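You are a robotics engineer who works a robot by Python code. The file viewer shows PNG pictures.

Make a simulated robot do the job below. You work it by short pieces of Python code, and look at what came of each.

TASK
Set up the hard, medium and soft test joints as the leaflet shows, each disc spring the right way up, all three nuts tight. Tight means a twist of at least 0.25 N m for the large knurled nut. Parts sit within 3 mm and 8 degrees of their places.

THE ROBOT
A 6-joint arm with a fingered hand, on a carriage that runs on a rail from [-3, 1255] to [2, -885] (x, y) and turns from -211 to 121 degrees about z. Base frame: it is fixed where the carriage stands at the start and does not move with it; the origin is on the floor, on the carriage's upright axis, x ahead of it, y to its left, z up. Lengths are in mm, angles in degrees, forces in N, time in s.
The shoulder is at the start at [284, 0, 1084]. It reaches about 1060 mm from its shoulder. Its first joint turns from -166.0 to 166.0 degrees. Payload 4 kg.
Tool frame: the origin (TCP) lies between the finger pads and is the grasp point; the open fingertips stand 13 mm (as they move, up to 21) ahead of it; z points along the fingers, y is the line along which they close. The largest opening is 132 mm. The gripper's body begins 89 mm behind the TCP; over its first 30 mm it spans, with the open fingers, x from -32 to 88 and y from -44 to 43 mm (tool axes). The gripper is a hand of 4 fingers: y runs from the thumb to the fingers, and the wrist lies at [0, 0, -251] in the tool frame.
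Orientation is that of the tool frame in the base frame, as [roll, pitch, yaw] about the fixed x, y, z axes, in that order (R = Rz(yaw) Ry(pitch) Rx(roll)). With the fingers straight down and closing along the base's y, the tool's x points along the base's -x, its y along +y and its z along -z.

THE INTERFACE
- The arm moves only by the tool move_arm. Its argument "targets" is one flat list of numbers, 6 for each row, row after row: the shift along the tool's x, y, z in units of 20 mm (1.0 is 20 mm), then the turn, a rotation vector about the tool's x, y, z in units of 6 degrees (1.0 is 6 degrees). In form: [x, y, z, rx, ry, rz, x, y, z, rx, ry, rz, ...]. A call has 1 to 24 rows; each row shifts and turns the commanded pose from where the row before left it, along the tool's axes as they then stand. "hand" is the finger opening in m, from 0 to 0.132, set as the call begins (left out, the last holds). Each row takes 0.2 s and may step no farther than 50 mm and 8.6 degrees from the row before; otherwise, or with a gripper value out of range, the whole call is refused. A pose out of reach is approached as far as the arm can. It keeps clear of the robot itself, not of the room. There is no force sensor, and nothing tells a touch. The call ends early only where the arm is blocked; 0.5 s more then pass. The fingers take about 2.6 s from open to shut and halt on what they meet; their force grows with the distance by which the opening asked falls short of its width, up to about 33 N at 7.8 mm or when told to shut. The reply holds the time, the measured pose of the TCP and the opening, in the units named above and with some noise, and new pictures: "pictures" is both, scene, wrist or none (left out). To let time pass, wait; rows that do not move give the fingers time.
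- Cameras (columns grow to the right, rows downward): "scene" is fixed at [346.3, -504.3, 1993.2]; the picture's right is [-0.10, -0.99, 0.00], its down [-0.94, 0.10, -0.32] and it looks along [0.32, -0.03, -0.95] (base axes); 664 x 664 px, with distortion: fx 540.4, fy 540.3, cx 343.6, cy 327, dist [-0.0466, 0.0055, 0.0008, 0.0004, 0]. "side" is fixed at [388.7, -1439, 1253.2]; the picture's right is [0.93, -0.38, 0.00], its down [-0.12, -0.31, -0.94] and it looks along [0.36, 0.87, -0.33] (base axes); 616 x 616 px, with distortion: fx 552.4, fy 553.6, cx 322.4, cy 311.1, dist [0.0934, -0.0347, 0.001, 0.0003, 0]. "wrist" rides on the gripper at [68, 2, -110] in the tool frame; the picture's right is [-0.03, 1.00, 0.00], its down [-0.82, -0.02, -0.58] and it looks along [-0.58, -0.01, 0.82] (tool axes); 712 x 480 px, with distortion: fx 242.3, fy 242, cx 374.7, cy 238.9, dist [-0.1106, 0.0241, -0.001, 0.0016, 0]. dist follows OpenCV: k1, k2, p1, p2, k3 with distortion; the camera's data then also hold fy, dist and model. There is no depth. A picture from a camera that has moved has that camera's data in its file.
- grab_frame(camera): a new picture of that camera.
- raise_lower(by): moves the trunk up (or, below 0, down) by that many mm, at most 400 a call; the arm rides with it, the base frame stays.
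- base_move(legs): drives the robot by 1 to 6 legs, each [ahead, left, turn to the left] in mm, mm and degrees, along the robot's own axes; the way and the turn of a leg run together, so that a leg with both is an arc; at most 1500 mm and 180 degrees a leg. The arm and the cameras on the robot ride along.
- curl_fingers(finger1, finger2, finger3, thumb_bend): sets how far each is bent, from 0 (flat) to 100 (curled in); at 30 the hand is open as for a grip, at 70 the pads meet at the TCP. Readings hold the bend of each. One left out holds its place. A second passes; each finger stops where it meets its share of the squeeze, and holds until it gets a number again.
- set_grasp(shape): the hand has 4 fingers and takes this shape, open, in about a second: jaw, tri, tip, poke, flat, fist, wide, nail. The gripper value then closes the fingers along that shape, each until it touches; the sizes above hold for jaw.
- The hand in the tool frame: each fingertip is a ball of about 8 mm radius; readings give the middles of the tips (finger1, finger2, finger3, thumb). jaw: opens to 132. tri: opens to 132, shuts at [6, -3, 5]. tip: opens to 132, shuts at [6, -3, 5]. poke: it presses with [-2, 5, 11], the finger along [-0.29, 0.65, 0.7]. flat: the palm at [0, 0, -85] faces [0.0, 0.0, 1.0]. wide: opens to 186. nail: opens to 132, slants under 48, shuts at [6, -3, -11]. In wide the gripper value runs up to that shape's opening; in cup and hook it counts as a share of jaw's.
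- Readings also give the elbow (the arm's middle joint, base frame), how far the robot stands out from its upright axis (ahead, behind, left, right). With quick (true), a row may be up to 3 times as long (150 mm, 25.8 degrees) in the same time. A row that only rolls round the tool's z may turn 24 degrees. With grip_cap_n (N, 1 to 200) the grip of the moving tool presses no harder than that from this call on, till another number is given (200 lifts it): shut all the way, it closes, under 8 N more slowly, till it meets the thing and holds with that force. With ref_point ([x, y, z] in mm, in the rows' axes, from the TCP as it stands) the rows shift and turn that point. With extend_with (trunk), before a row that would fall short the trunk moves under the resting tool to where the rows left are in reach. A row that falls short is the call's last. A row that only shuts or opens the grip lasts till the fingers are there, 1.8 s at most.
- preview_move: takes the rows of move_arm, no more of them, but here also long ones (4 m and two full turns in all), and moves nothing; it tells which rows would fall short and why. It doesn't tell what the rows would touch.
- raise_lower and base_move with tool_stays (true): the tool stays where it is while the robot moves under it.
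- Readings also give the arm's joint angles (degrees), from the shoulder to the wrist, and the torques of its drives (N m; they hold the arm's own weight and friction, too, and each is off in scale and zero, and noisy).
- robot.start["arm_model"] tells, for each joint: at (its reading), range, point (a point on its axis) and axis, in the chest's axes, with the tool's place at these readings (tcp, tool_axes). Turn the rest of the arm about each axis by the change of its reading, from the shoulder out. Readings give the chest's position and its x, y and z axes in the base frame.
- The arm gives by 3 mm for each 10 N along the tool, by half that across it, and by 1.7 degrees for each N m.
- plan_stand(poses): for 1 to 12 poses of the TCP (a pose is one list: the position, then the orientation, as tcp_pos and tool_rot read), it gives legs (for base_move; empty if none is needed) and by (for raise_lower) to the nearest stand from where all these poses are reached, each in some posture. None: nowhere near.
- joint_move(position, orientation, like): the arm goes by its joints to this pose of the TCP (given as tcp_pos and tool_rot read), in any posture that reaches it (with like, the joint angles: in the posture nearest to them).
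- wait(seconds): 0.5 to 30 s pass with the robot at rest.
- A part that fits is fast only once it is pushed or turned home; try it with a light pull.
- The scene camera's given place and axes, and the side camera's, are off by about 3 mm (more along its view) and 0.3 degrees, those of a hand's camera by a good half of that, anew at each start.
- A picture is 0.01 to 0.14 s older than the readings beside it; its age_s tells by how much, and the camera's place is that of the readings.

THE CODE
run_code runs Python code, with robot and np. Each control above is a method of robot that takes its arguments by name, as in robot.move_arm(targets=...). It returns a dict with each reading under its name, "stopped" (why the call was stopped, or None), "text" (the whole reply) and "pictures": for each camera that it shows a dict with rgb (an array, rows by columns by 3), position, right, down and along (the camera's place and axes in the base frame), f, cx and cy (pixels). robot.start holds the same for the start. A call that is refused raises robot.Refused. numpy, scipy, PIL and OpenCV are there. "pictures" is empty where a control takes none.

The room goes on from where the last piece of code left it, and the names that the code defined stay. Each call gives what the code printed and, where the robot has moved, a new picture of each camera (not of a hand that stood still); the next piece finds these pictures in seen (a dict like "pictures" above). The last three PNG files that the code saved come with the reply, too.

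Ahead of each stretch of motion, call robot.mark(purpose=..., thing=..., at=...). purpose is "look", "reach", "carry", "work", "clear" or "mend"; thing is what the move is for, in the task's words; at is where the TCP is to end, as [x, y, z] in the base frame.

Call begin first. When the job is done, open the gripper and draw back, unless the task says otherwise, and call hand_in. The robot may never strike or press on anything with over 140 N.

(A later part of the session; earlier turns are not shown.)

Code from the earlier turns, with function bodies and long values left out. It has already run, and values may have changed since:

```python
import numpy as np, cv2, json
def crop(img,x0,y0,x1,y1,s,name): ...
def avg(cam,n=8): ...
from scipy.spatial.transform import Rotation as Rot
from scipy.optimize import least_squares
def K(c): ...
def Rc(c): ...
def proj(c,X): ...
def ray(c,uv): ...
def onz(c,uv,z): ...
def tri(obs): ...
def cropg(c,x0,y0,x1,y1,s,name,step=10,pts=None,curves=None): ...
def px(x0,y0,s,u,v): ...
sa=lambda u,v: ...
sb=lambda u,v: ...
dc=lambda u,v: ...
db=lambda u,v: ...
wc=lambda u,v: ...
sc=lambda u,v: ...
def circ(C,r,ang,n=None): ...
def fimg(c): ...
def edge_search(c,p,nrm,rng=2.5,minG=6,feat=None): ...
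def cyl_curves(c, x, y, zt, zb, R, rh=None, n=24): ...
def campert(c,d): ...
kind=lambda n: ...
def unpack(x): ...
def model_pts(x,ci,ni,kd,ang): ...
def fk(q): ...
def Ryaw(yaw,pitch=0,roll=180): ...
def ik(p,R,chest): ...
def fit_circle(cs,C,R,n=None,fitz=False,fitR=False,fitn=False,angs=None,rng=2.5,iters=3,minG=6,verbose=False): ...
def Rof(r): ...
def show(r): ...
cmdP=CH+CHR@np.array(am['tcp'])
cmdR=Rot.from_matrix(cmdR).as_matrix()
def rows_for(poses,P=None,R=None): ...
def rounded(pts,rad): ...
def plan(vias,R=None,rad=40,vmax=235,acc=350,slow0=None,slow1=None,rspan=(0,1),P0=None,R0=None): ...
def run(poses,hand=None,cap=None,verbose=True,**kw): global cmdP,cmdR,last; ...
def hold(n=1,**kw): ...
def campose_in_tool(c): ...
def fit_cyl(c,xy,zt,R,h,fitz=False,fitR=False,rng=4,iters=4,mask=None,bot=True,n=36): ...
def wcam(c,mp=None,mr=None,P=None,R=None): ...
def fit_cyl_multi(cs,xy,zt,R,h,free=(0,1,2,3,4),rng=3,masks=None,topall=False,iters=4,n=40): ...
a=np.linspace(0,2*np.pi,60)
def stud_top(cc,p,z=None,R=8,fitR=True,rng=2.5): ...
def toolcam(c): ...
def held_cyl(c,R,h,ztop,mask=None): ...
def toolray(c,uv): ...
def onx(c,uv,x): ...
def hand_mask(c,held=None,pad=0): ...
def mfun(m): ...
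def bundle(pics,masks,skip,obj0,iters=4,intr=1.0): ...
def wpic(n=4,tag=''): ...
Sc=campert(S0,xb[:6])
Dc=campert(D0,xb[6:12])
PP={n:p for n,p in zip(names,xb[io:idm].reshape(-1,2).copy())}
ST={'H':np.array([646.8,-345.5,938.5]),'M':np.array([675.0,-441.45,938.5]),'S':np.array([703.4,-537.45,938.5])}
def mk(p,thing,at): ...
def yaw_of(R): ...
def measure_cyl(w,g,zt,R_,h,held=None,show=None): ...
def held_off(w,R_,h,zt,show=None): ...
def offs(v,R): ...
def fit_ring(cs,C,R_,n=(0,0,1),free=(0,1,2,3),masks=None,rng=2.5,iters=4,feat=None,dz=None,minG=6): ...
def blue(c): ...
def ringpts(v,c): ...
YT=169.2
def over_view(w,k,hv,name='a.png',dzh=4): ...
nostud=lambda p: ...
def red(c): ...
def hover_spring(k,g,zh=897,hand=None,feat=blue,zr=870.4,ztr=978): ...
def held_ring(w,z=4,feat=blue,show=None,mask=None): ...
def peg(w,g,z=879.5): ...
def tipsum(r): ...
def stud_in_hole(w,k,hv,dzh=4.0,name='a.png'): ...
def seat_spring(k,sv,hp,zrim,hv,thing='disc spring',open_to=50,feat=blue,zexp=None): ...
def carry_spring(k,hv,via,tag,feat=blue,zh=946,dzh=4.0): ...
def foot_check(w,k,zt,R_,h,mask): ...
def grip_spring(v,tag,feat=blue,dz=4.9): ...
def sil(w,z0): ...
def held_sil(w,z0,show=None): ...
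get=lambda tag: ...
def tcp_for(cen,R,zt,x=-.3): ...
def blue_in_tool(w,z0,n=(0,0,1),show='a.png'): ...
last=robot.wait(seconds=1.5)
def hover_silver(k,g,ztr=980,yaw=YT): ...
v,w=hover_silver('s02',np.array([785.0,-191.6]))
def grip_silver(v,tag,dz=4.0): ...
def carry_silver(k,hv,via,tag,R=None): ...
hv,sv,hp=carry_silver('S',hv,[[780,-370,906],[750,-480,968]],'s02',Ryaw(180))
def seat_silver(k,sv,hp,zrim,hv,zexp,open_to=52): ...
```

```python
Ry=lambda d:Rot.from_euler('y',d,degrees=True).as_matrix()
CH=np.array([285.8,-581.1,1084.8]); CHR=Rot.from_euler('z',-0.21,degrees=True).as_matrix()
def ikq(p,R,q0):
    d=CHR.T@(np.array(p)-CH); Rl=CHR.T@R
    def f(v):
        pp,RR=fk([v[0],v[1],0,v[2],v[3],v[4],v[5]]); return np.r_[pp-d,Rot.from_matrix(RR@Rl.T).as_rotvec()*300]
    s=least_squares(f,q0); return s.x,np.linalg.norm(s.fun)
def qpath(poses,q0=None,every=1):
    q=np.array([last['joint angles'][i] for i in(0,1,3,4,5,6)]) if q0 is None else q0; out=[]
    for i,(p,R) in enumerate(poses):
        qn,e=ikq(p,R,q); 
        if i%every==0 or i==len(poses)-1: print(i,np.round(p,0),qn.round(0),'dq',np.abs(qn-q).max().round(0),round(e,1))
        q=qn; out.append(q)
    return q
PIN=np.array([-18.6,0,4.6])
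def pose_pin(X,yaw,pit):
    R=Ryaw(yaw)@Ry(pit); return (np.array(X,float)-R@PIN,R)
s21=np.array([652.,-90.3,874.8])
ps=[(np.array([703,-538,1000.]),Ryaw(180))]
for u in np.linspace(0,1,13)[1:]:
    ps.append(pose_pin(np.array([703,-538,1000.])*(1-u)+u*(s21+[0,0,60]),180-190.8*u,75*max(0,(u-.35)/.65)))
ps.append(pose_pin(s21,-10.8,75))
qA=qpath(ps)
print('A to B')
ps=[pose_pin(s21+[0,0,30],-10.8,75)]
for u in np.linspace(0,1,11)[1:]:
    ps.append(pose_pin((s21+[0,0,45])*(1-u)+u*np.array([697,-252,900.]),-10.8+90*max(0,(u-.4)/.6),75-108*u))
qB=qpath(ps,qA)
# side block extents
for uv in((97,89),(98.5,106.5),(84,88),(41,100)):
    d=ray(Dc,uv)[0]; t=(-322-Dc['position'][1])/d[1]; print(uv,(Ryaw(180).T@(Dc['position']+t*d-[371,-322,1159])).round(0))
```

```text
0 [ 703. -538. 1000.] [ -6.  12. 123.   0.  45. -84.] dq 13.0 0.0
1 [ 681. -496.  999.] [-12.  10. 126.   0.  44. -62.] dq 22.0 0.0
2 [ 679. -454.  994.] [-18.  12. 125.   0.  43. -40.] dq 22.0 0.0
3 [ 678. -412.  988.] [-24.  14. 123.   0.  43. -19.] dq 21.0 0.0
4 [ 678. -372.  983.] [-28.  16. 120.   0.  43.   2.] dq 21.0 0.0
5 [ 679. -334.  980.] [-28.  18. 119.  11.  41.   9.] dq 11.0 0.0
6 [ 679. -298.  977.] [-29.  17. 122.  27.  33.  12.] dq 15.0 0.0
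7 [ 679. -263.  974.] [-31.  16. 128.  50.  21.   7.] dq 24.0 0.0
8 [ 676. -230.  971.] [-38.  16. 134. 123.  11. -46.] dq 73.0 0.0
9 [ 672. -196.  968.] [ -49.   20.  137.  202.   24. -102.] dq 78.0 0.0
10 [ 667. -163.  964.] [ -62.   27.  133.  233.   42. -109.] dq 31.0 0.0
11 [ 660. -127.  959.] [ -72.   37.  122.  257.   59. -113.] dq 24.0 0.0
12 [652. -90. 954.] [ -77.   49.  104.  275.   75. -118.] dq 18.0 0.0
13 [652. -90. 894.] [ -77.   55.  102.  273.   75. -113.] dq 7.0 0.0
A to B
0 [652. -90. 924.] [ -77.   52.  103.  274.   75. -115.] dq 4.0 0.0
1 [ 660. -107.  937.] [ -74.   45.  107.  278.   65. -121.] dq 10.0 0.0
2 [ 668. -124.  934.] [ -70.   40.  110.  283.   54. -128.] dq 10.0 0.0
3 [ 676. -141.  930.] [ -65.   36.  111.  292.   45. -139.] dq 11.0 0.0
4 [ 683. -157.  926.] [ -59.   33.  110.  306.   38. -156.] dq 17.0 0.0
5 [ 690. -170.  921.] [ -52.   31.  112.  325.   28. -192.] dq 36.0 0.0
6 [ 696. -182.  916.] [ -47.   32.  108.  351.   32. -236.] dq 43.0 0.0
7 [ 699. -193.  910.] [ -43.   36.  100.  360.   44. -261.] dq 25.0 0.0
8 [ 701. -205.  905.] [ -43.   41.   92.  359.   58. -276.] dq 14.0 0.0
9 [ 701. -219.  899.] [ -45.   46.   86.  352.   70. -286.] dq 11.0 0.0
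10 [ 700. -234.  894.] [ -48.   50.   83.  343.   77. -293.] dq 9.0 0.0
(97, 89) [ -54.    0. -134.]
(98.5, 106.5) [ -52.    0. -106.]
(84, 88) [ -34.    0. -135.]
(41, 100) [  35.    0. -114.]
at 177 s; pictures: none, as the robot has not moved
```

```python
print(cmdP, cmdR)
print(robot.start['arm_model'])
from PIL import Image
s=robot.grab_frame(camera='scene'); 
print(s.keys())
```

```text
[ 703.18870792 -538.26510982  915.0635166 ] [[-1.00000000e+00  8.32667268e-17  9.72084839e-33]
 [ 8.32667268e-17  1.00000000e+00  1.22464680e-16]
 [ 4.76384659e-34  1.22464680e-16 -1.00000000e+00]]
{'at': [74.84, -9.5, 0.0, 120.77, 0.0, 68.73, -164.84], 'range': [[-164.0, 164.0], [-84.0, 118.0], [0.0, 0.0], [2.0, 147.0], [-164.0, 164.0], [-115.0, 115.0], [-172.0, 172.0]], 'point': [[0.0, 0.0, -162.5], [0.0, 0.0, 0.0], [-5.5, 20.3, 125.5], [-8.0, 29.4, 424.8], [25.2, -92.8, 418.5], [87.5, -322.8, 325.7], [87.5, -322.8, 255.7]], 'axis': [[0.0, 0.0, -1.0], [0.9652, 0.2615, 0.0], [0.0, 0.0, 0.0], [0.9652, 0.2615, 0.0], [0.2437, -0.8994, -0.3628], [0.9652, 0.2616, -0.0001], [-0.0001, 0.0, -1.0]], 'slides': [False, False, False, False, False, False, False], 'tcp': [87.5, -322.8, 74.4], 'tool_axes': [[-1.0, -0.0001, 0.0001], [-0.0001, 1.0, 0.0], [-0.0001, 0.0, -1.0]]}
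dict_keys(['stopped', 'text', 'taken', 'pictures'])
at 177 s; pictures: none, as the robot has not moved
```

```python
sc=avg('scene',4); sd=avg('side',4)
Image.fromarray(np.clip(sc['rgb'],0,255).astype(np.uint8)).resize((1328,1328),Image.LANCZOS).save('a.png')
Image.fromarray(np.clip(sd['rgb'],0,255).astype(np.uint8)).resize((1232,1232),Image.LANCZOS).save('b.png')
```

```text
at 177 s; pictures: a.png, b.png
```

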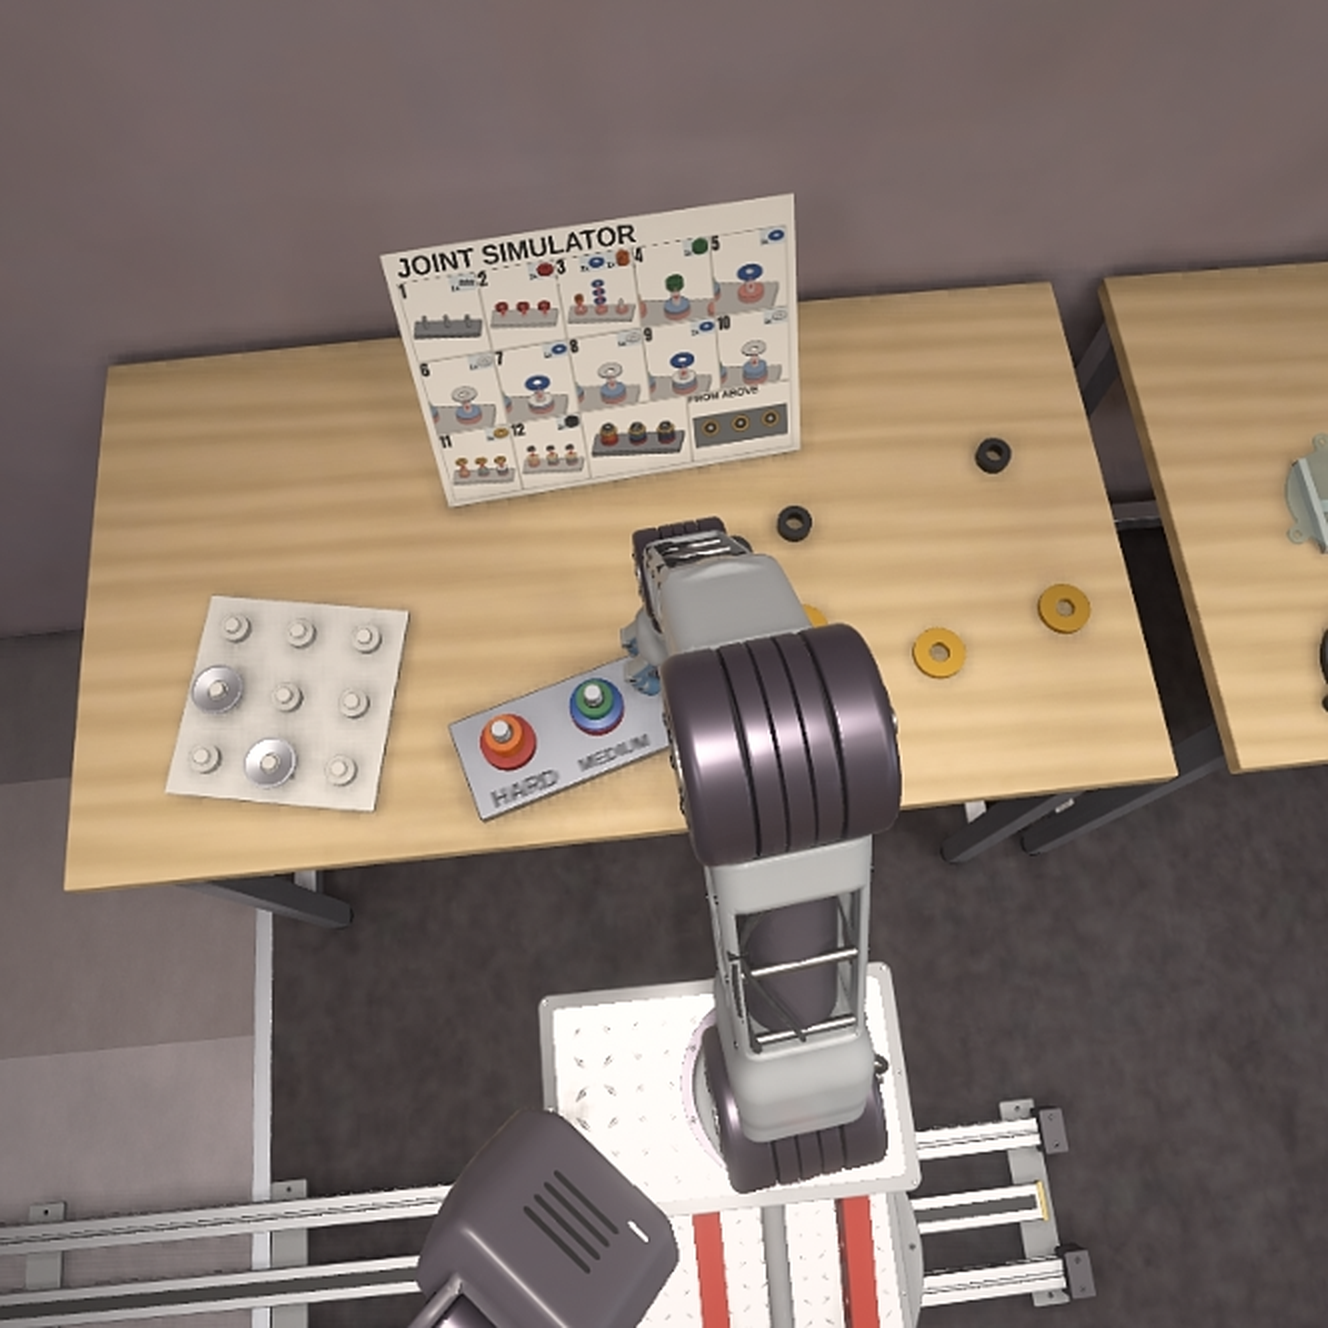

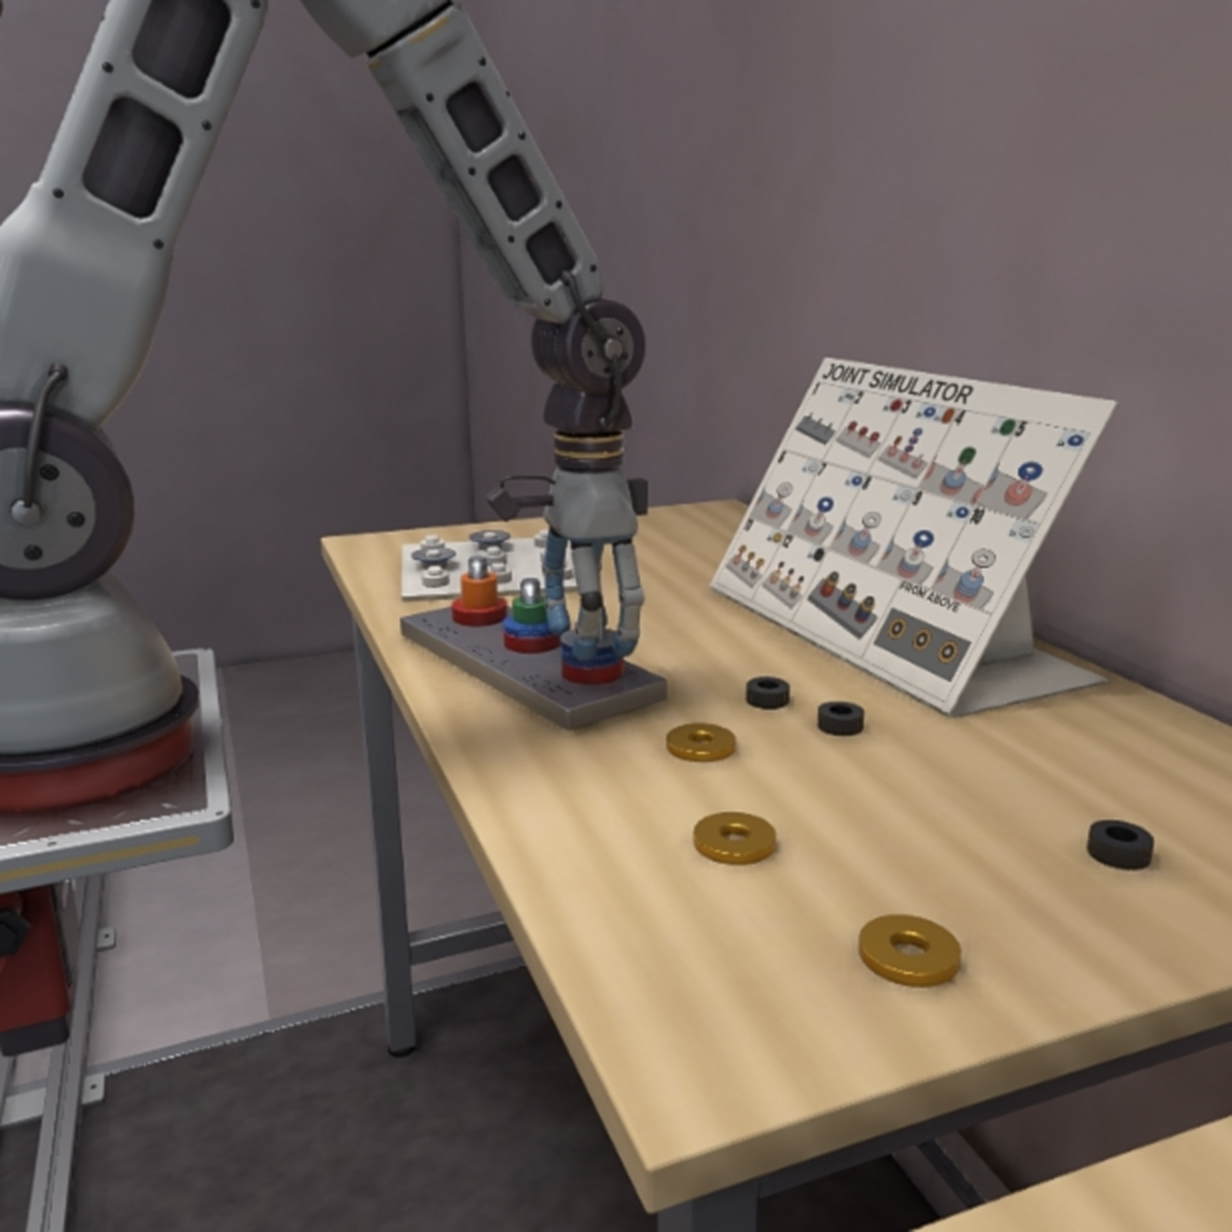

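```python
p0=robot.start['pictures']
Image.fromarray(np.hstack([p0['scene']['rgb'],sc['rgb']])).save('a.png')
sd=avg('side',10); sc=avg('scene',10)
D=dict(Dc); D['rgb']=sd['rgb']; S=dict(Sc); S['rgb']=sc['rgb']
def T2W(p): return cmdP+np.array(p,float)@cmdR.T
cur=[proj(D,T2W([[x,0,-60],[x,0,-160]])) for x in (-54,-32,0,48,68,88)]+[proj(D,T2W([[-70,0,z],[100,0,z]])) for z in (-89,-110,-130)]
cropg(D,230,215,340,345,9,'b.png',curves=cur,step=0)
cropg(S,70,280,260,420,6,'c.png',step=10)
print(PP)
```

```text
{'red1': array([ 627.05480476, -690.89735645]), 'red2': array([ 608.39175359, -771.62171366]), 'red3': array([ 624.22416841, -900.79509027]), 'gold1': array([ 750.62976483, -675.76214401]), 'gold2': array([ 707.59217553, -824.47423215]), 'gold3': array([ 746.5644166 , -976.55960892]), 'nut1': array([ 848.01825982, -610.22020082]), 'nut2': array([ 880.03970544, -684.10964089]), 'nut3': array([ 946.22661924, -932.64732966]), 'green': array([ 911.65481387, -778.06561181]), 'orange': array([ 866.60941701, -460.44908223])}
at 177 s; pictures: a.png, b.png, c.png
```

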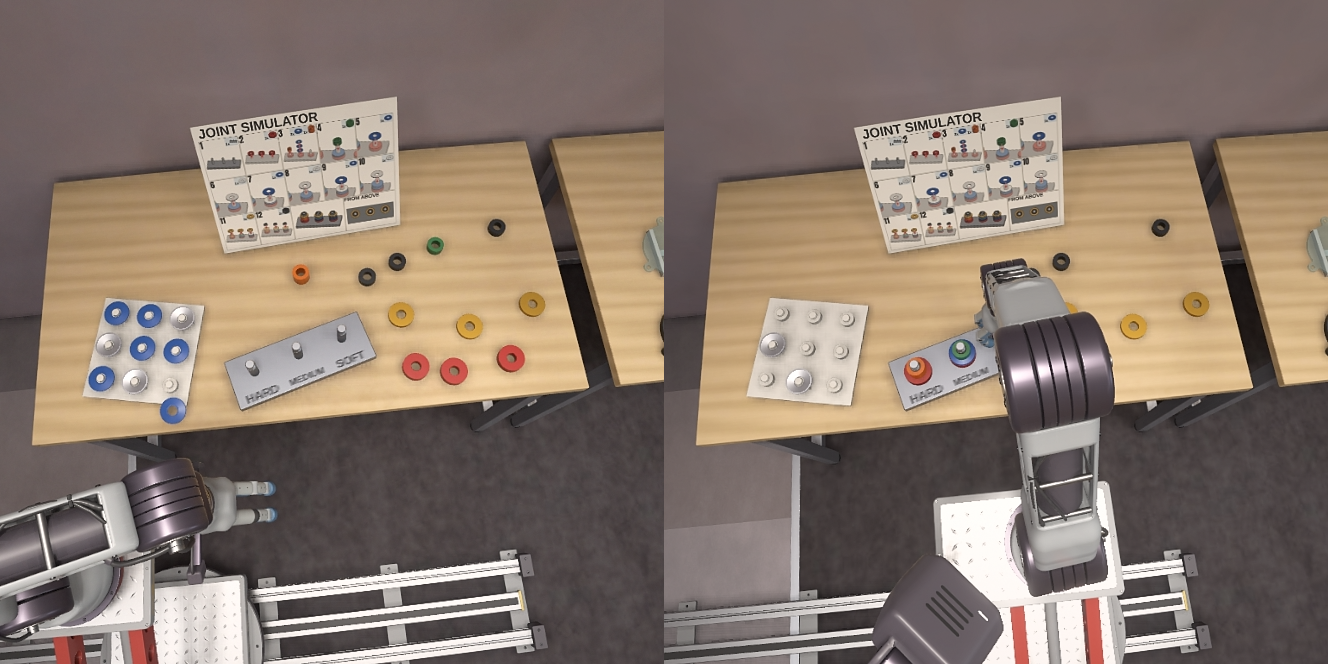

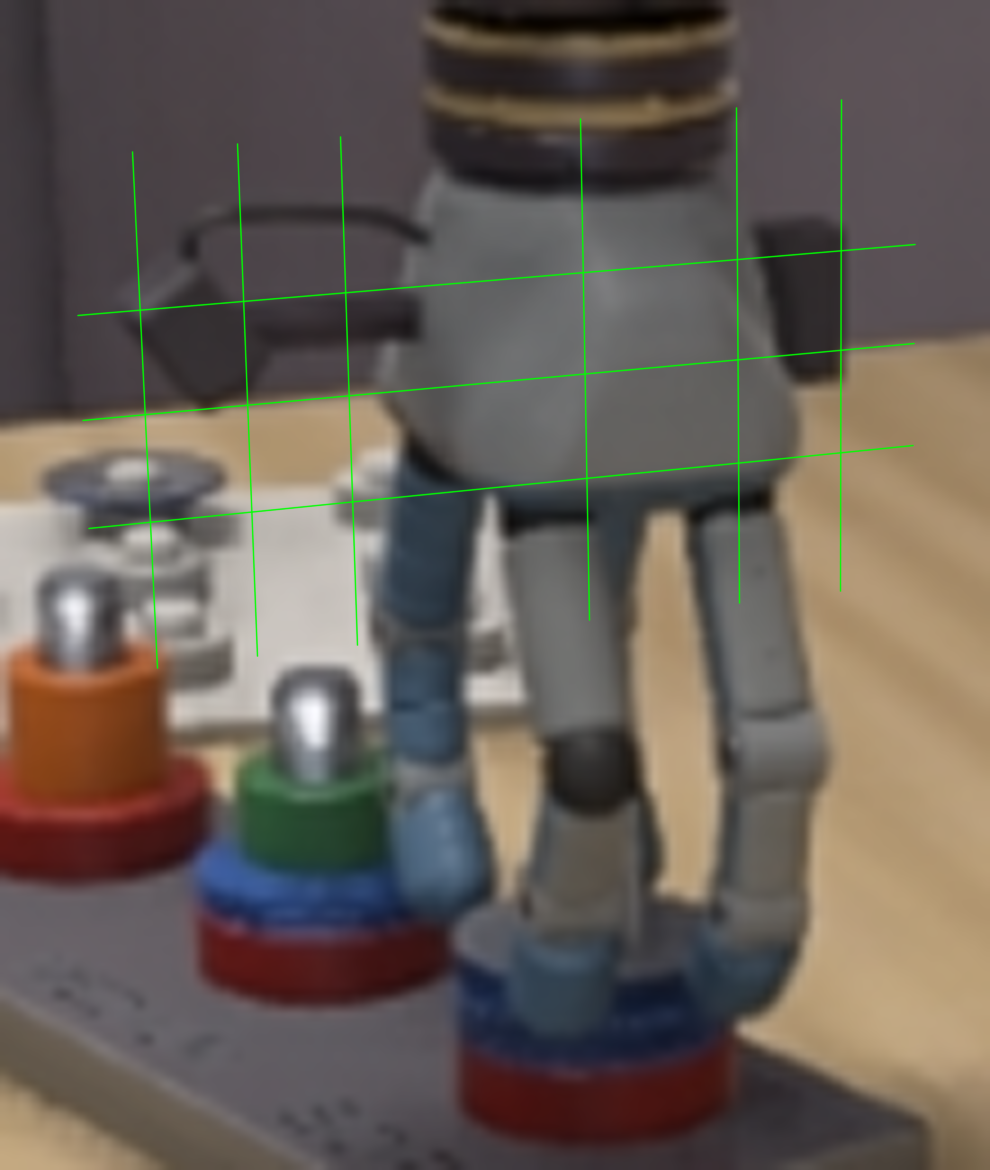

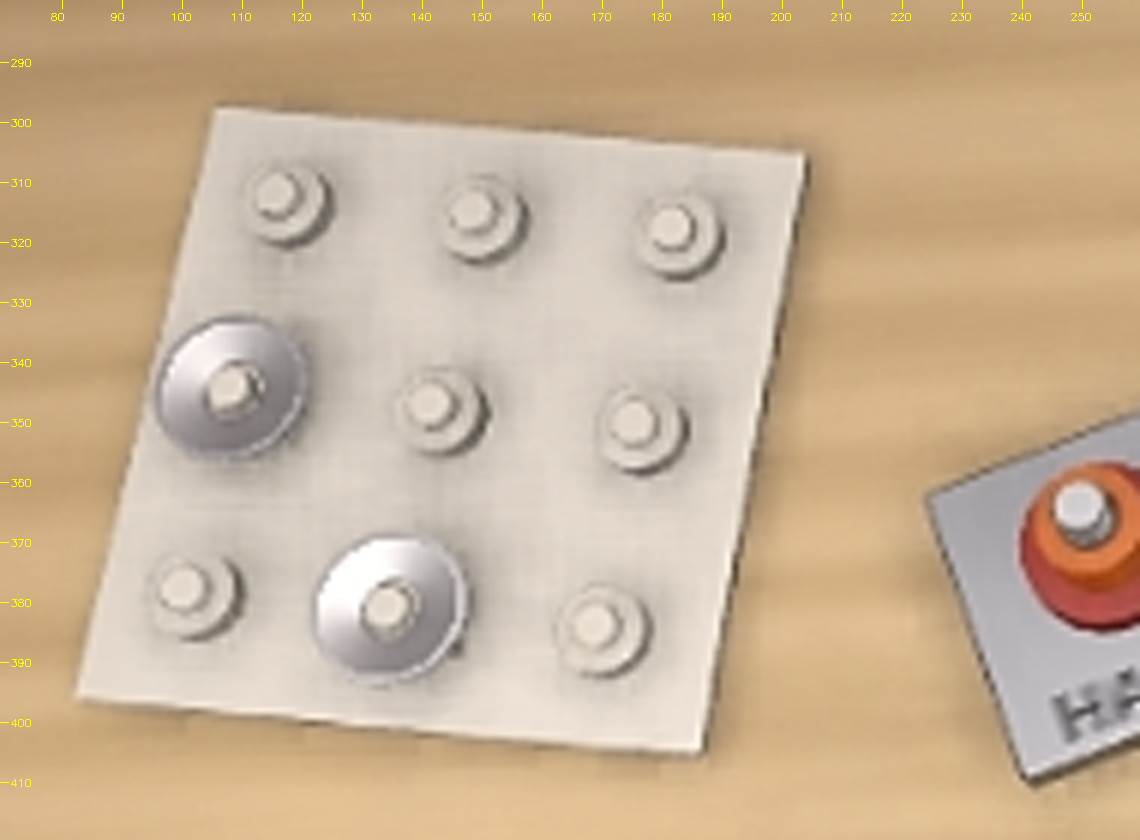

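```python
from scipy.interpolate import PchipInterpolator
TC=np.array([onz(Sc,np.array([p]),857)[0] for p in [(105.7,297.8),(203.7,305.3),(186.7,404.5),(82.8,395.7)]]); print(TC.round(1))
pg=[(115.7,312.3),(148.4,315),(181.8,317.6),(108.3,344.6),(141.6,347.3),(175.6,350.2),(100.2,378),(134.5,381),(169,384)]
PG=np.array([onz(Sc,np.array([p]),879.5)[0] for p in pg]); print(PG.round(1))
print('table edge',[onz(Sc,np.array([p]),851.5)[0].round(1) for p in [(33,444),(150,438),(300,429)]])
PIN2=np.array([17.6,0,4.6])
def pp(X,yaw,pit):
    R=Ryaw(yaw)@Ry(pit); return (np.array(X,float)-R@PIN2,R)
def plan2(keys,vmax=235,acc=350,wmax=40,slow0=None,slow1=None,rad=30,fy=None,fp=None):
    # keys: pin vias; fy, fp: lists of (fraction, angle) for yaw and pitch
    ss,X=rounded([np.array(k,float) for k in keys],rad); L=ss[-1]; u=ss/L
    ya=PchipInterpolator(*zip(*fy))(u); pi=PchipInterpolator(*zip(*fp))(u)
    Rs=np.array([Ryaw(y)@Ry(p) for y,p in zip(ya,pi)]); P=X-Rs@PIN2
    dth=np.degrees((Rot.from_matrix(Rs[:-1]).inv()*Rot.from_matrix(Rs[1:])).magnitude()); dp=np.linalg.norm(np.diff(P,axis=0),axis=1)
    ds=np.sqrt(dp**2+(dth*vmax/wmax)**2); s2=np.r_[0,np.cumsum(ds)]
    v=np.full(len(ss),float(vmax))
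    if slow0: v[ss<slow0[0]]=slow0[1]
    if slow1: v[ss>L-slow1[0]]=slow1[1]
    v[0]=v[-1]=8
    for i in range(1,len(v)): v[i]=min(v[i],np.sqrt(v[i-1]**2+2*acc*ds[i-1]))
    for i in range(len(v)-2,-1,-1): v[i]=min(v[i],np.sqrt(v[i+1]**2+2*acc*ds[i]))
    t=np.r_[0,np.cumsum(ds/((v[1:]+v[:-1])/2))]; n=max(1,int(np.ceil(t[-1]/.2))); tq=np.linspace(0,t[-1],n+1)[1:]
    return [pp([np.interp(q,t,X[:,k]) for k in range(3)],np.interp(q,t,ya),np.interp(q,t,pi)) for q in tq]
def hand_sph(op):
    out=[]; y=op/2+8
    yd=np.interp(y,[8,28.3,41,74],[28,43.3,52,76]); ym=np.interp(y,[8,28.3,41,74],[42,50,55,64])
    for x in(17.6,-18.6):
        for s in(1,-1):
            ch=[(np.array([x,s*y,4.8]),8.9),(np.array([x,s*yd,-15]),11),(np.array([x,s*ym,-48]),12),(np.array([x,s*42,-80]),13)]
            for j,((p0,r0),(p1,r1)) in enumerate(zip(ch[:-1],ch[1:])):
                for u in np.linspace(0,1,5): out.append((*(p0*(1-u)+p1*u),r0*(1-u)+r1*u,('near' if x>0 else 'far')+str(j)))
    for y in(-30,0,30):
        for x in(-18,18): out+=[(x,y,-103,16,'palm'),(x,y*.7,-125,16,'palm')]
    for y in(-15,15):
        out+=[(75,y,-112,5,'cam'),(88,y,-129,5,'cam'),(-50,y,-110,5,'block'),(-50,y,-130,5,'block')]
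    out+=[(68,0,-110,20,'camball'),(0,0,-165,33,'flange'),(0,0,-205,45,'wrist'),(0,0,-251,62,'wrist')]
    return np.array([o[:4] for o in out],float),[o[4] for o in out]
def d_cyl(P,c,R_,z0,z1):
    dr=np.linalg.norm(P[:,:2]-c[:2],axis=1)-R_; dz=np.maximum(P[:,2]-z1,z0-P[:,2])
    return np.hypot(np.maximum(dr,0),np.maximum(dz,0))+np.minimum(np.maximum(dr,dz),0)
def d_box(P,c,yaw,hx,hy,z0,z1):
    ca,sa=np.cos(np.radians(yaw)),np.sin(np.radians(yaw)); d=P[:,:2]-c[:2]
    q=np.c_[np.abs(d@[ca,sa])-hx,np.abs(d@[-sa,ca])-hy,np.maximum(P[:,2]-z1,z0-P[:,2])]
    return np.linalg.norm(np.maximum(q,0),axis=1)+np.minimum(q.max(1),0)
def env(P):
    o={'table':d_box(P,np.array([900,-500.]),0,359,700,810,851.5),'tray':d_box(P,TC.mean(0),YT,120,114,851,857.3),
       'base':d_box(P,np.array([662,-446.]),-73.5,154,56,851,873.4)}
    for i,g in enumerate(PG): o['peg%d'%i]=np.minimum(d_cyl(P,g,18,857,870.5),d_cyl(P,g,9.7,857,879.5))
    for k in 'HMS': o[k]=np.minimum(d_cyl(P,ST[k],10,870,938.5),d_cyl(P,ST[k],29,870,917))
    return o
def clear(poses,op,spring=None,every=1,thr=25):
    sp,nm=hand_sph(op)
    if spring is not None:
        q=circ(PIN2,28.35,np.linspace(0,2*np.pi,24,endpoint=False),spring); sp=np.r_[sp,np.c_[q,np.full(24,1.2)]]; nm=nm+['spring']*24
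    for i,(p,R) in enumerate(poses):
        if i%every and i!=len(poses)-1: continue
        P=p+sp[:,:3]@R.T; res=[]
        for k,d in env(P).items():
            d=d-sp[:,3]; j=d.argmin(); res.append((round(d[j],1),k,nm[j]))
        res.sort(); 
        if res[0][0]<thr: print(i,(p+R@PIN2).round(0),[r for r in res[:4] if r[0]<thr])
s21=np.array([652,-90.3,874.8]); P1=65
X0=cmdP+cmdR@PIN2
pA=plan2([X0,[*X0[:2],985],[*s21[:2],975],s21+[0,0,20]],rad=[40,70],fy=[(0,180),(.15,180),(.8,YT),(1,YT)],fp=[(0,0),(.14,0),(.93,-P1),(1,-P1)])
print(len(pA)); qA=qpath(pA,every=2); clear(pA,64); clear([pp(s21,YT,-P1)],64)
```

```text
[[ 857.1  -12.2  857. ]
 [ 815.9 -236.3  857. ]
 [ 592.7 -196.3  857. ]
 [ 633.3   28.1  857. ]]
[[ 809.7  -45.9  879.5]
 [ 795.9 -119.   879.5]
 [ 782.3 -192.9  879.5]
 [ 735.8  -32.5  879.5]
 [ 722.4 -105.5  879.5]
 [ 708.6 -179.3  879.5]
 [ 662.6  -18.   879.5]
 [ 648.9  -91.8  879.5]
 [ 635.2 -165.2  879.5]]
table edge [array([540.4, 132.3, 851.5]), array([ 530. , -116.8,  851.5]), array([ 518.5, -432. ,  851.5])]
19
0 [ 703. -538.  923.] [ -6.  20. 127.   0.  33. -84.] dq 1.0 0.0
2 [ 703. -530.  978.] [ -7.  14. 125.   0.  41. -83.] dq 5.0 0.0
4 [ 696. -448.  989.] [-19.  12. 125.  -2.  38. -68.] dq 9.0 0.0
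6 [ 690. -381.  990.] [-31.  11. 128. -17.  29. -41.] dq 15.0 0.0
8 [ 683. -324.  992.] [-44.  12. 130. -48.  27.   0.] dq 22.0 0.0
10 [ 676. -269.  994.] [-55.  17. 129. -70.  37.  33.] dq 14.0 0.0
12 [ 668. -210.  994.] [-65.  25. 123. -78.  50.  49.] dq 7.0 0.0
14 [ 660. -142.  992.] [-72.  34. 114. -80.  62.  54.] dq 6.0 0.0
16 [655. -93. 942.] [-75.  45. 105. -81.  66.  57.] dq 5.0 0.0
18 [655. -91. 913.] [-75.  49. 104. -82.  66.  60.] dq 1.0 0.0
0 [ 686. -538.  919.] [(np.float64(5.8), 'S', 'near0'), (np.float64(15.2), 'M', 'near0')]
1 [ 686. -538.  940.] [(np.float64(18.5), 'S', 'near0')]
17 [652. -90. 903.] [(np.float64(23.2), 'peg6', 'near0')]
18 [652. -90. 895.] [(np.float64(16.7), 'peg6', 'near0'), (np.float64(19.3), 'peg8', 'near0'), (np.float64(22.6), 'peg7', 'near0')]
0 [652. -90. 875.] [(np.float64(3.1), 'peg6', 'near0'), (np.float64(5.7), 'peg8', 'near0'), (np.float64(8.5), 'tray', 'near0'), (np.float64(8.7), 'table', 'camball')]
at 177 s; pictures: none, as the robot has not moved
```

```python
TC[:,:2]+=[3,1.5]; PG[:,:2]+=[3,1.5]
U=np.array([np.cos(np.radians(-100.5)),np.sin(np.radians(-100.5)),0]); mid=(PG[2]+PG[5])/2
XB=np.array([*(mid+U*23.9)[:2],884.7]); print(XB)
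nA=(Ryaw(YT)@Ry(-P1)).T@np.array([0,0,1.]); print('silver normal in tool',nA)
nA_=nA if nA[2]>0 else -nA
X1=s21+[0,0,16]
pB=plan2([X1,[*X1[:2],928],[*XB[:2],928],XB+[0,0,8]],rad=[25,22],fy=[(0,YT),(.12,YT),(.85,79.5),(1,79.5)],fp=[(0,-P1),(.08,-P1),(.95,40),(1,40)],vmax=180,acc=230,wmax=32)
print(len(pB)); qB=qpath(pB,q0=qA,every=2); clear(pB,54,spring=nA_,every=1)
print('final'); clear([pp(XB,79.5,40)],54); clear([pp(XB,79.5,40)],72)
R=Ryaw(79.5)@Ry(40); print('silver normal at B',R@nA)
print(robot.preview_move(targets=rows_for(pA))['text'])
```

```text
[ 744.08884835 -208.12094045  884.7       ]
silver normal in tool [-9.06307787e-01  1.22464680e-16 -4.22618262e-01]
28
0 [655. -91. 915.] [-75.  48. 104. -82.  66.  60.] dq 0.0 0.0
2 [661. -97. 941.] [-74.  44. 105. -78.  64.  55.] dq 3.0 0.0
4 [ 674. -112.  945.] [-70.  42. 101. -67.  61.  47.] dq 6.0 0.0
6 [ 684. -125.  944.] [-66.  41.  97. -54.  60.  40.] dq 6.0 0.0
8 [ 692. -136.  942.] [-62.  41.  93. -43.  60.  35.] dq 6.0 0.0
10 [ 698. -147.  940.] [-58.  40.  91. -32.  60.  32.] dq 5.0 0.0
12 [ 704. -157.  938.] [-53.  40.  90. -22.  58.  30.] dq 5.0 0.0
14 [ 708. -168.  936.] [-49.  38.  92. -12.  55.  29.] dq 5.0 0.0
16 [ 713. -177.  933.] [-44.  36.  95.  -2.  49.  27.] dq 5.0 0.0
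18 [ 717. -187.  930.] [-40.  34. 100.   9.  43.  24.] dq 6.0 0.0
20 [ 721. -196.  928.] [-36.  32. 106.  24.  35.  15.] dq 8.0 0.0
22 [ 727. -207.  925.] [-32.  31. 113.  47.  28.  -3.] dq 13.0 0.0
24 [ 737. -220.  916.] [-27.  31. 119.  79.  28. -34.] dq 16.0 0.0
26 [ 741. -224.  891.] [-25.  35. 120.  92.  32. -50.] dq 5.0 0.0
27 [ 741. -224.  885.] [-25.  36. 120.  93.  32. -51.] dq 1.0 0.0
0 [652. -90. 897.] [(np.float64(21.6), 'peg7', 'near0'), (np.float64(22.5), 'peg6', 'near0'), (np.float64(22.5), 'peg8', 'near0')]
14 [ 701. -153.  928.] [(np.float64(24.3), 'peg5', 'spring')]
15 [ 704. -157.  928.] [(np.float64(23.1), 'peg5', 'spring')]
16 [ 707. -161.  928.] [(np.float64(22.0), 'peg5', 'spring')]
17 [ 710. -165.  928.] [(np.float64(21.1), 'peg5', 'spring')]
18 [ 713. -169.  928.] [(np.float64(20.4), 'peg5', 'spring')]
19 [ 717. -173.  928.] [(np.float64(19.7), 'peg5', 'spring')]
20 [ 721. -178.  928.] [(np.float64(19.3), 'peg5', 'spring')]
21 [ 725. -183.  928.] [(np.float64(19.7), 'peg5', 'spring')]
22 [ 729. -189.  928.] [(np.float64(20.4), 'peg5', 'spring')]
23 [ 735. -196.  927.] [(np.float64(22.6), 'peg5', 'spring')]
24 [ 741. -204.  923.] [(np.float64(23.0), 'peg5', 'spring')]
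25 [ 744. -208.  912.] [(np.float64(19.0), 'peg5', 'spring'), (np.float64(19.4), 'peg2', 'spring')]
26 [ 744. -208.  899.] [(np.float64(10.4), 'peg2', 'spring'), (np.float64(10.4), 'peg5', 'spring'), (np.float64(12.7), 'tray', 'spring'), (np.float64(14.8), 'table', 'far0')]
27 [ 744. -208.  893.] [(np.float64(6.8), 'tray', 'spring'), (np.float64(6.9), 'peg2', 'spring'), (np.float64(6.9), 'peg5', 'spring'), (np.float64(8.9), 'table', 'far0')]
final
0 [ 744. -208.  885.] [(np.float64(0.9), 'table', 'far0'), (np.float64(5.6), 'tray', 'far0'), (np.float64(6.2), 'peg2', 'near0'), (np.float64(6.2), 'peg5', 'near0')]
0 [ 744. -208.  885.] [(np.float64(0.9), 'table', 'far0'), (np.float64(5.5), 'tray', 'far0'), (np.float64(6.6), 'peg2', 'near0'), (np.float64(6.6), 'peg5', 'near0')]
silver normal at B [-0.176026   -0.94975131 -0.25881905]
would fall short: row 12, 13, 14, 15, 16, 17 (row 12: the arm would meet the robot's body; short by 3.0 mm and 1.0 degrees; another posture of the arm reaches the last pose; with extend_with the robot looks for a place from which the rows are in reach)
fingertips at the last pose, as now bent (base frame): [[658.0, -59.0, 894.0], [673.0, -61.0, 927.0], [661.0, -126.0, 927.0], [645.0, -123.0, 893.0]]
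at 177 s; pictures: scene, wrist, side
```

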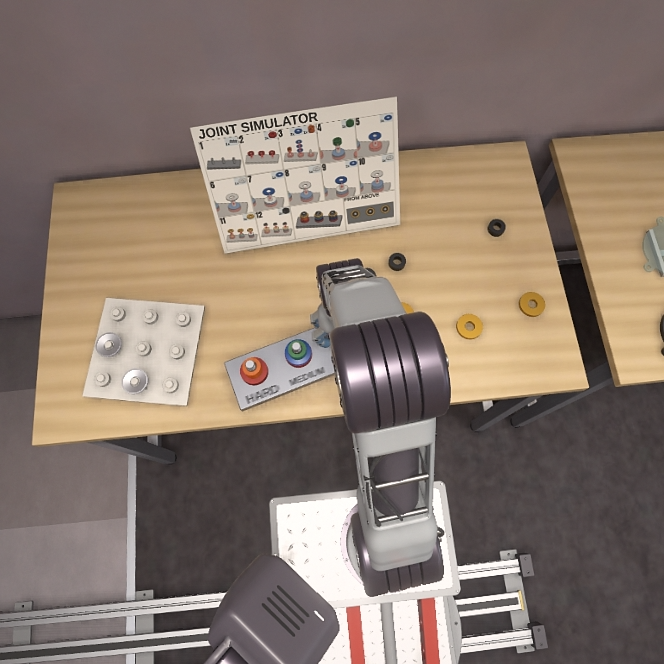

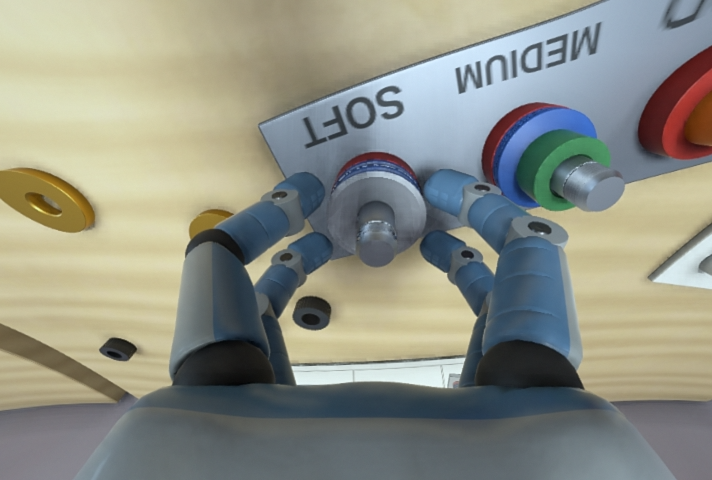

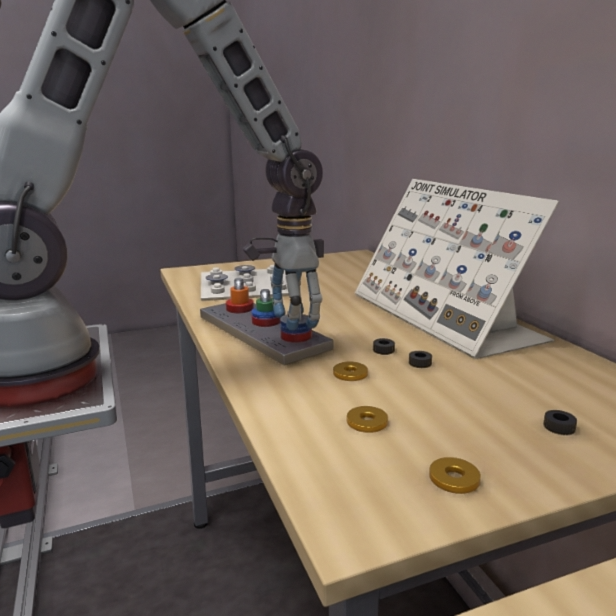

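```python
def prev(poses,dz=0):
    ps=[(p-[0,0,dz],R) for p,R in poses]
    t=robot.preview_move(targets=rows_for(ps))['text'].split('\n')[0]; return t[:200]
pA2=plan2([X0,[*X0[:2],975],[660,-250,972],[*s21[:2],925],s21+[0,0,20]],rad=[40,80,30],fy=[(0,180),(.15,180),(.7,YT),(1,YT)],fp=[(0,0),(.5,0),(.97,-P1),(1,-P1)])
print(len(pA2)); qpath(pA2,every=2)
for dz in(0,40,80,120):
    print(dz,'A ',prev(pA,dz)); print(dz,'A2',prev(pA2[-24:],dz)); print(dz,'B ',prev(pA2[2::3]+[pp(s21,YT,-P1)]+pB[:14],dz))
```

```text
20
0 [ 703. -538.  923.] [ -6.  20. 127.   0.  33. -84.] dq 1.0 0.0
2 [ 702. -524.  973.] [ -8.  15. 125.   0.  40. -82.] dq 5.0 0.0
4 [ 694. -437.  979.] [-20.  15. 123.   0.  42. -69.] dq 7.0 0.0
6 [ 686. -351.  978.] [-30.  19. 118.   0.  44. -54.] dq 7.0 0.0
8 [ 679. -280.  976.] [-40.  21. 115.  -8.  40. -35.] dq 11.0 0.0
10 [ 674. -238.  974.] [-50.  21. 117. -31.  35.  -5.] dq 16.0 0.0
12 [ 669. -202.  970.] [-59.  25. 118. -56.  39.  25.] dq 14.0 0.0
14 [ 664. -165.  963.] [-67.  31. 116. -73.  49.  46.] dq 9.0 0.0
16 [ 658. -121.  951.] [-73.  40. 110. -80.  62.  56.] dq 6.0 0.0
18 [655. -91. 921.] [-75.  48. 104. -82.  66.  59.] dq 3.0 0.0
19 [655. -91. 913.] [-75.  49. 104. -82.  66.  60.] dq 1.0 0.0
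0 A  would fall short: row 12, 13, 14, 15, 16, 17 (row 12: the arm would meet the robot's body; short by 3.0 mm and 1.0 degrees; another posture of the arm reaches the last pose; with extend_with the robot
0 A2 every row is in reach
0 B  every row is in reach
40 A  every row is in reach
40 A2 every row is in reach
40 B  every row is in reach
80 A  every row is in reach
80 A2 every row is in reach
80 B  every row is in reach
120 A  every row is in reach
120 A2 every row is in reach
120 B  every row is in reach
at 177 s; pictures: scene, wrist, side
```

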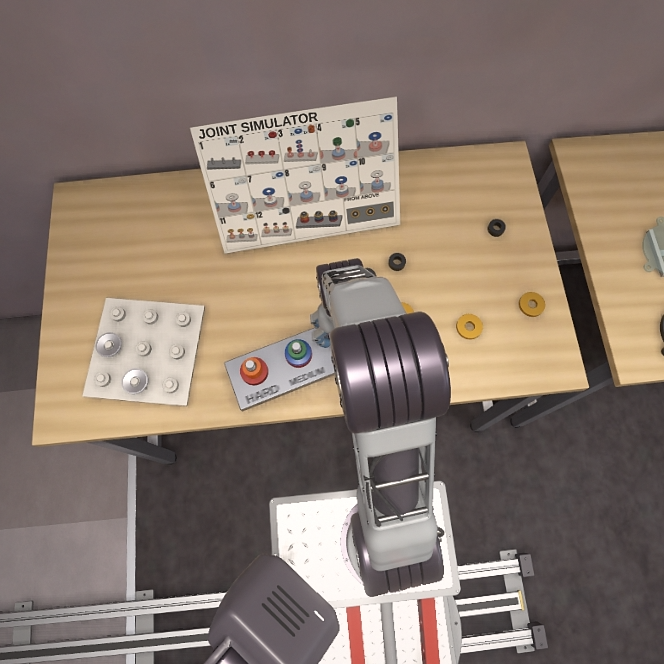

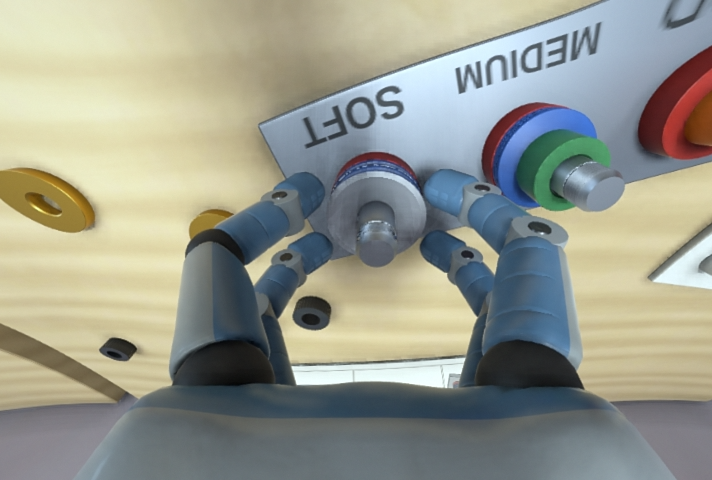

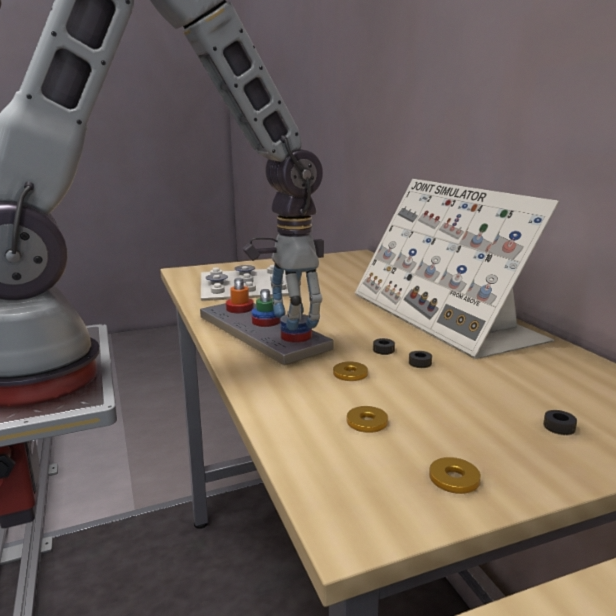

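```python
pA2=plan2([X0,[*X0[:2],975],[660,-270,968],[*s21[:2],915],s21+[0,0,20]],rad=[40,80,20],fy=[(0,180),(.15,180),(.7,YT),(1,YT)],fp=[(0,0),(.52,0),(.985,-P1),(1,-P1)])
clear(pA2,63,thr=16)
a1=prev(pA2,-10); a2=prev(pA2[2::3]+[pp(s21,YT,-P1)]+pB[:14],-10); print(len(pA2),a1,'|',a2)
assert 'every row' in a1
mk('reach','disc spring',pp(s21,YT,-P1)[0])
r=run(pA2,hand=63); print(r['joint angles'],tipsum(r),r['fingertips'])
w=wpic(6,tag='A hover'); cw=wcam(w)
cropg(w,270,100,490,280,5,'a.png',curves=[proj(cw,circ(s21+[0,0,1.1],28.35,a)),proj(cw,circ([*s21[:2],879.5],9.5,a))],step=20)
cropg(w,270,100,490,280,5,'b.png',step=20)
```

```text
0 [ 686. -538.  918.] [(np.float64(5.3), 'S', 'near0'), (np.float64(15.3), 'M', 'near0')]
20 every row is in reach | every row is in reach
t 181.5 n 20 cmd [655.2 -90.9 912.7] err [ 0.3 -1.9 -1. ] [ 0.25 -0.05  0.14] w 62.4 tau [0.49, -23.64, -0.11, -6.81, -0.59, 0.87, -0.04] 
[-74.9, 48.7, 0.0, 104.4, -82.1, 65.8, 60.5] near 61.7 far 61.9 w 62.4 bend [51.0, 51.0, 51.0, 51.0] [[17.5, 38.8, 4.5], [-17.6, 38.4, 4.7], [-18.2, -39.5, 4.6], [18.3, -38.9, 5.0]]
at 182 s; pictures: scene, wrist, side, a.png, b.png
```

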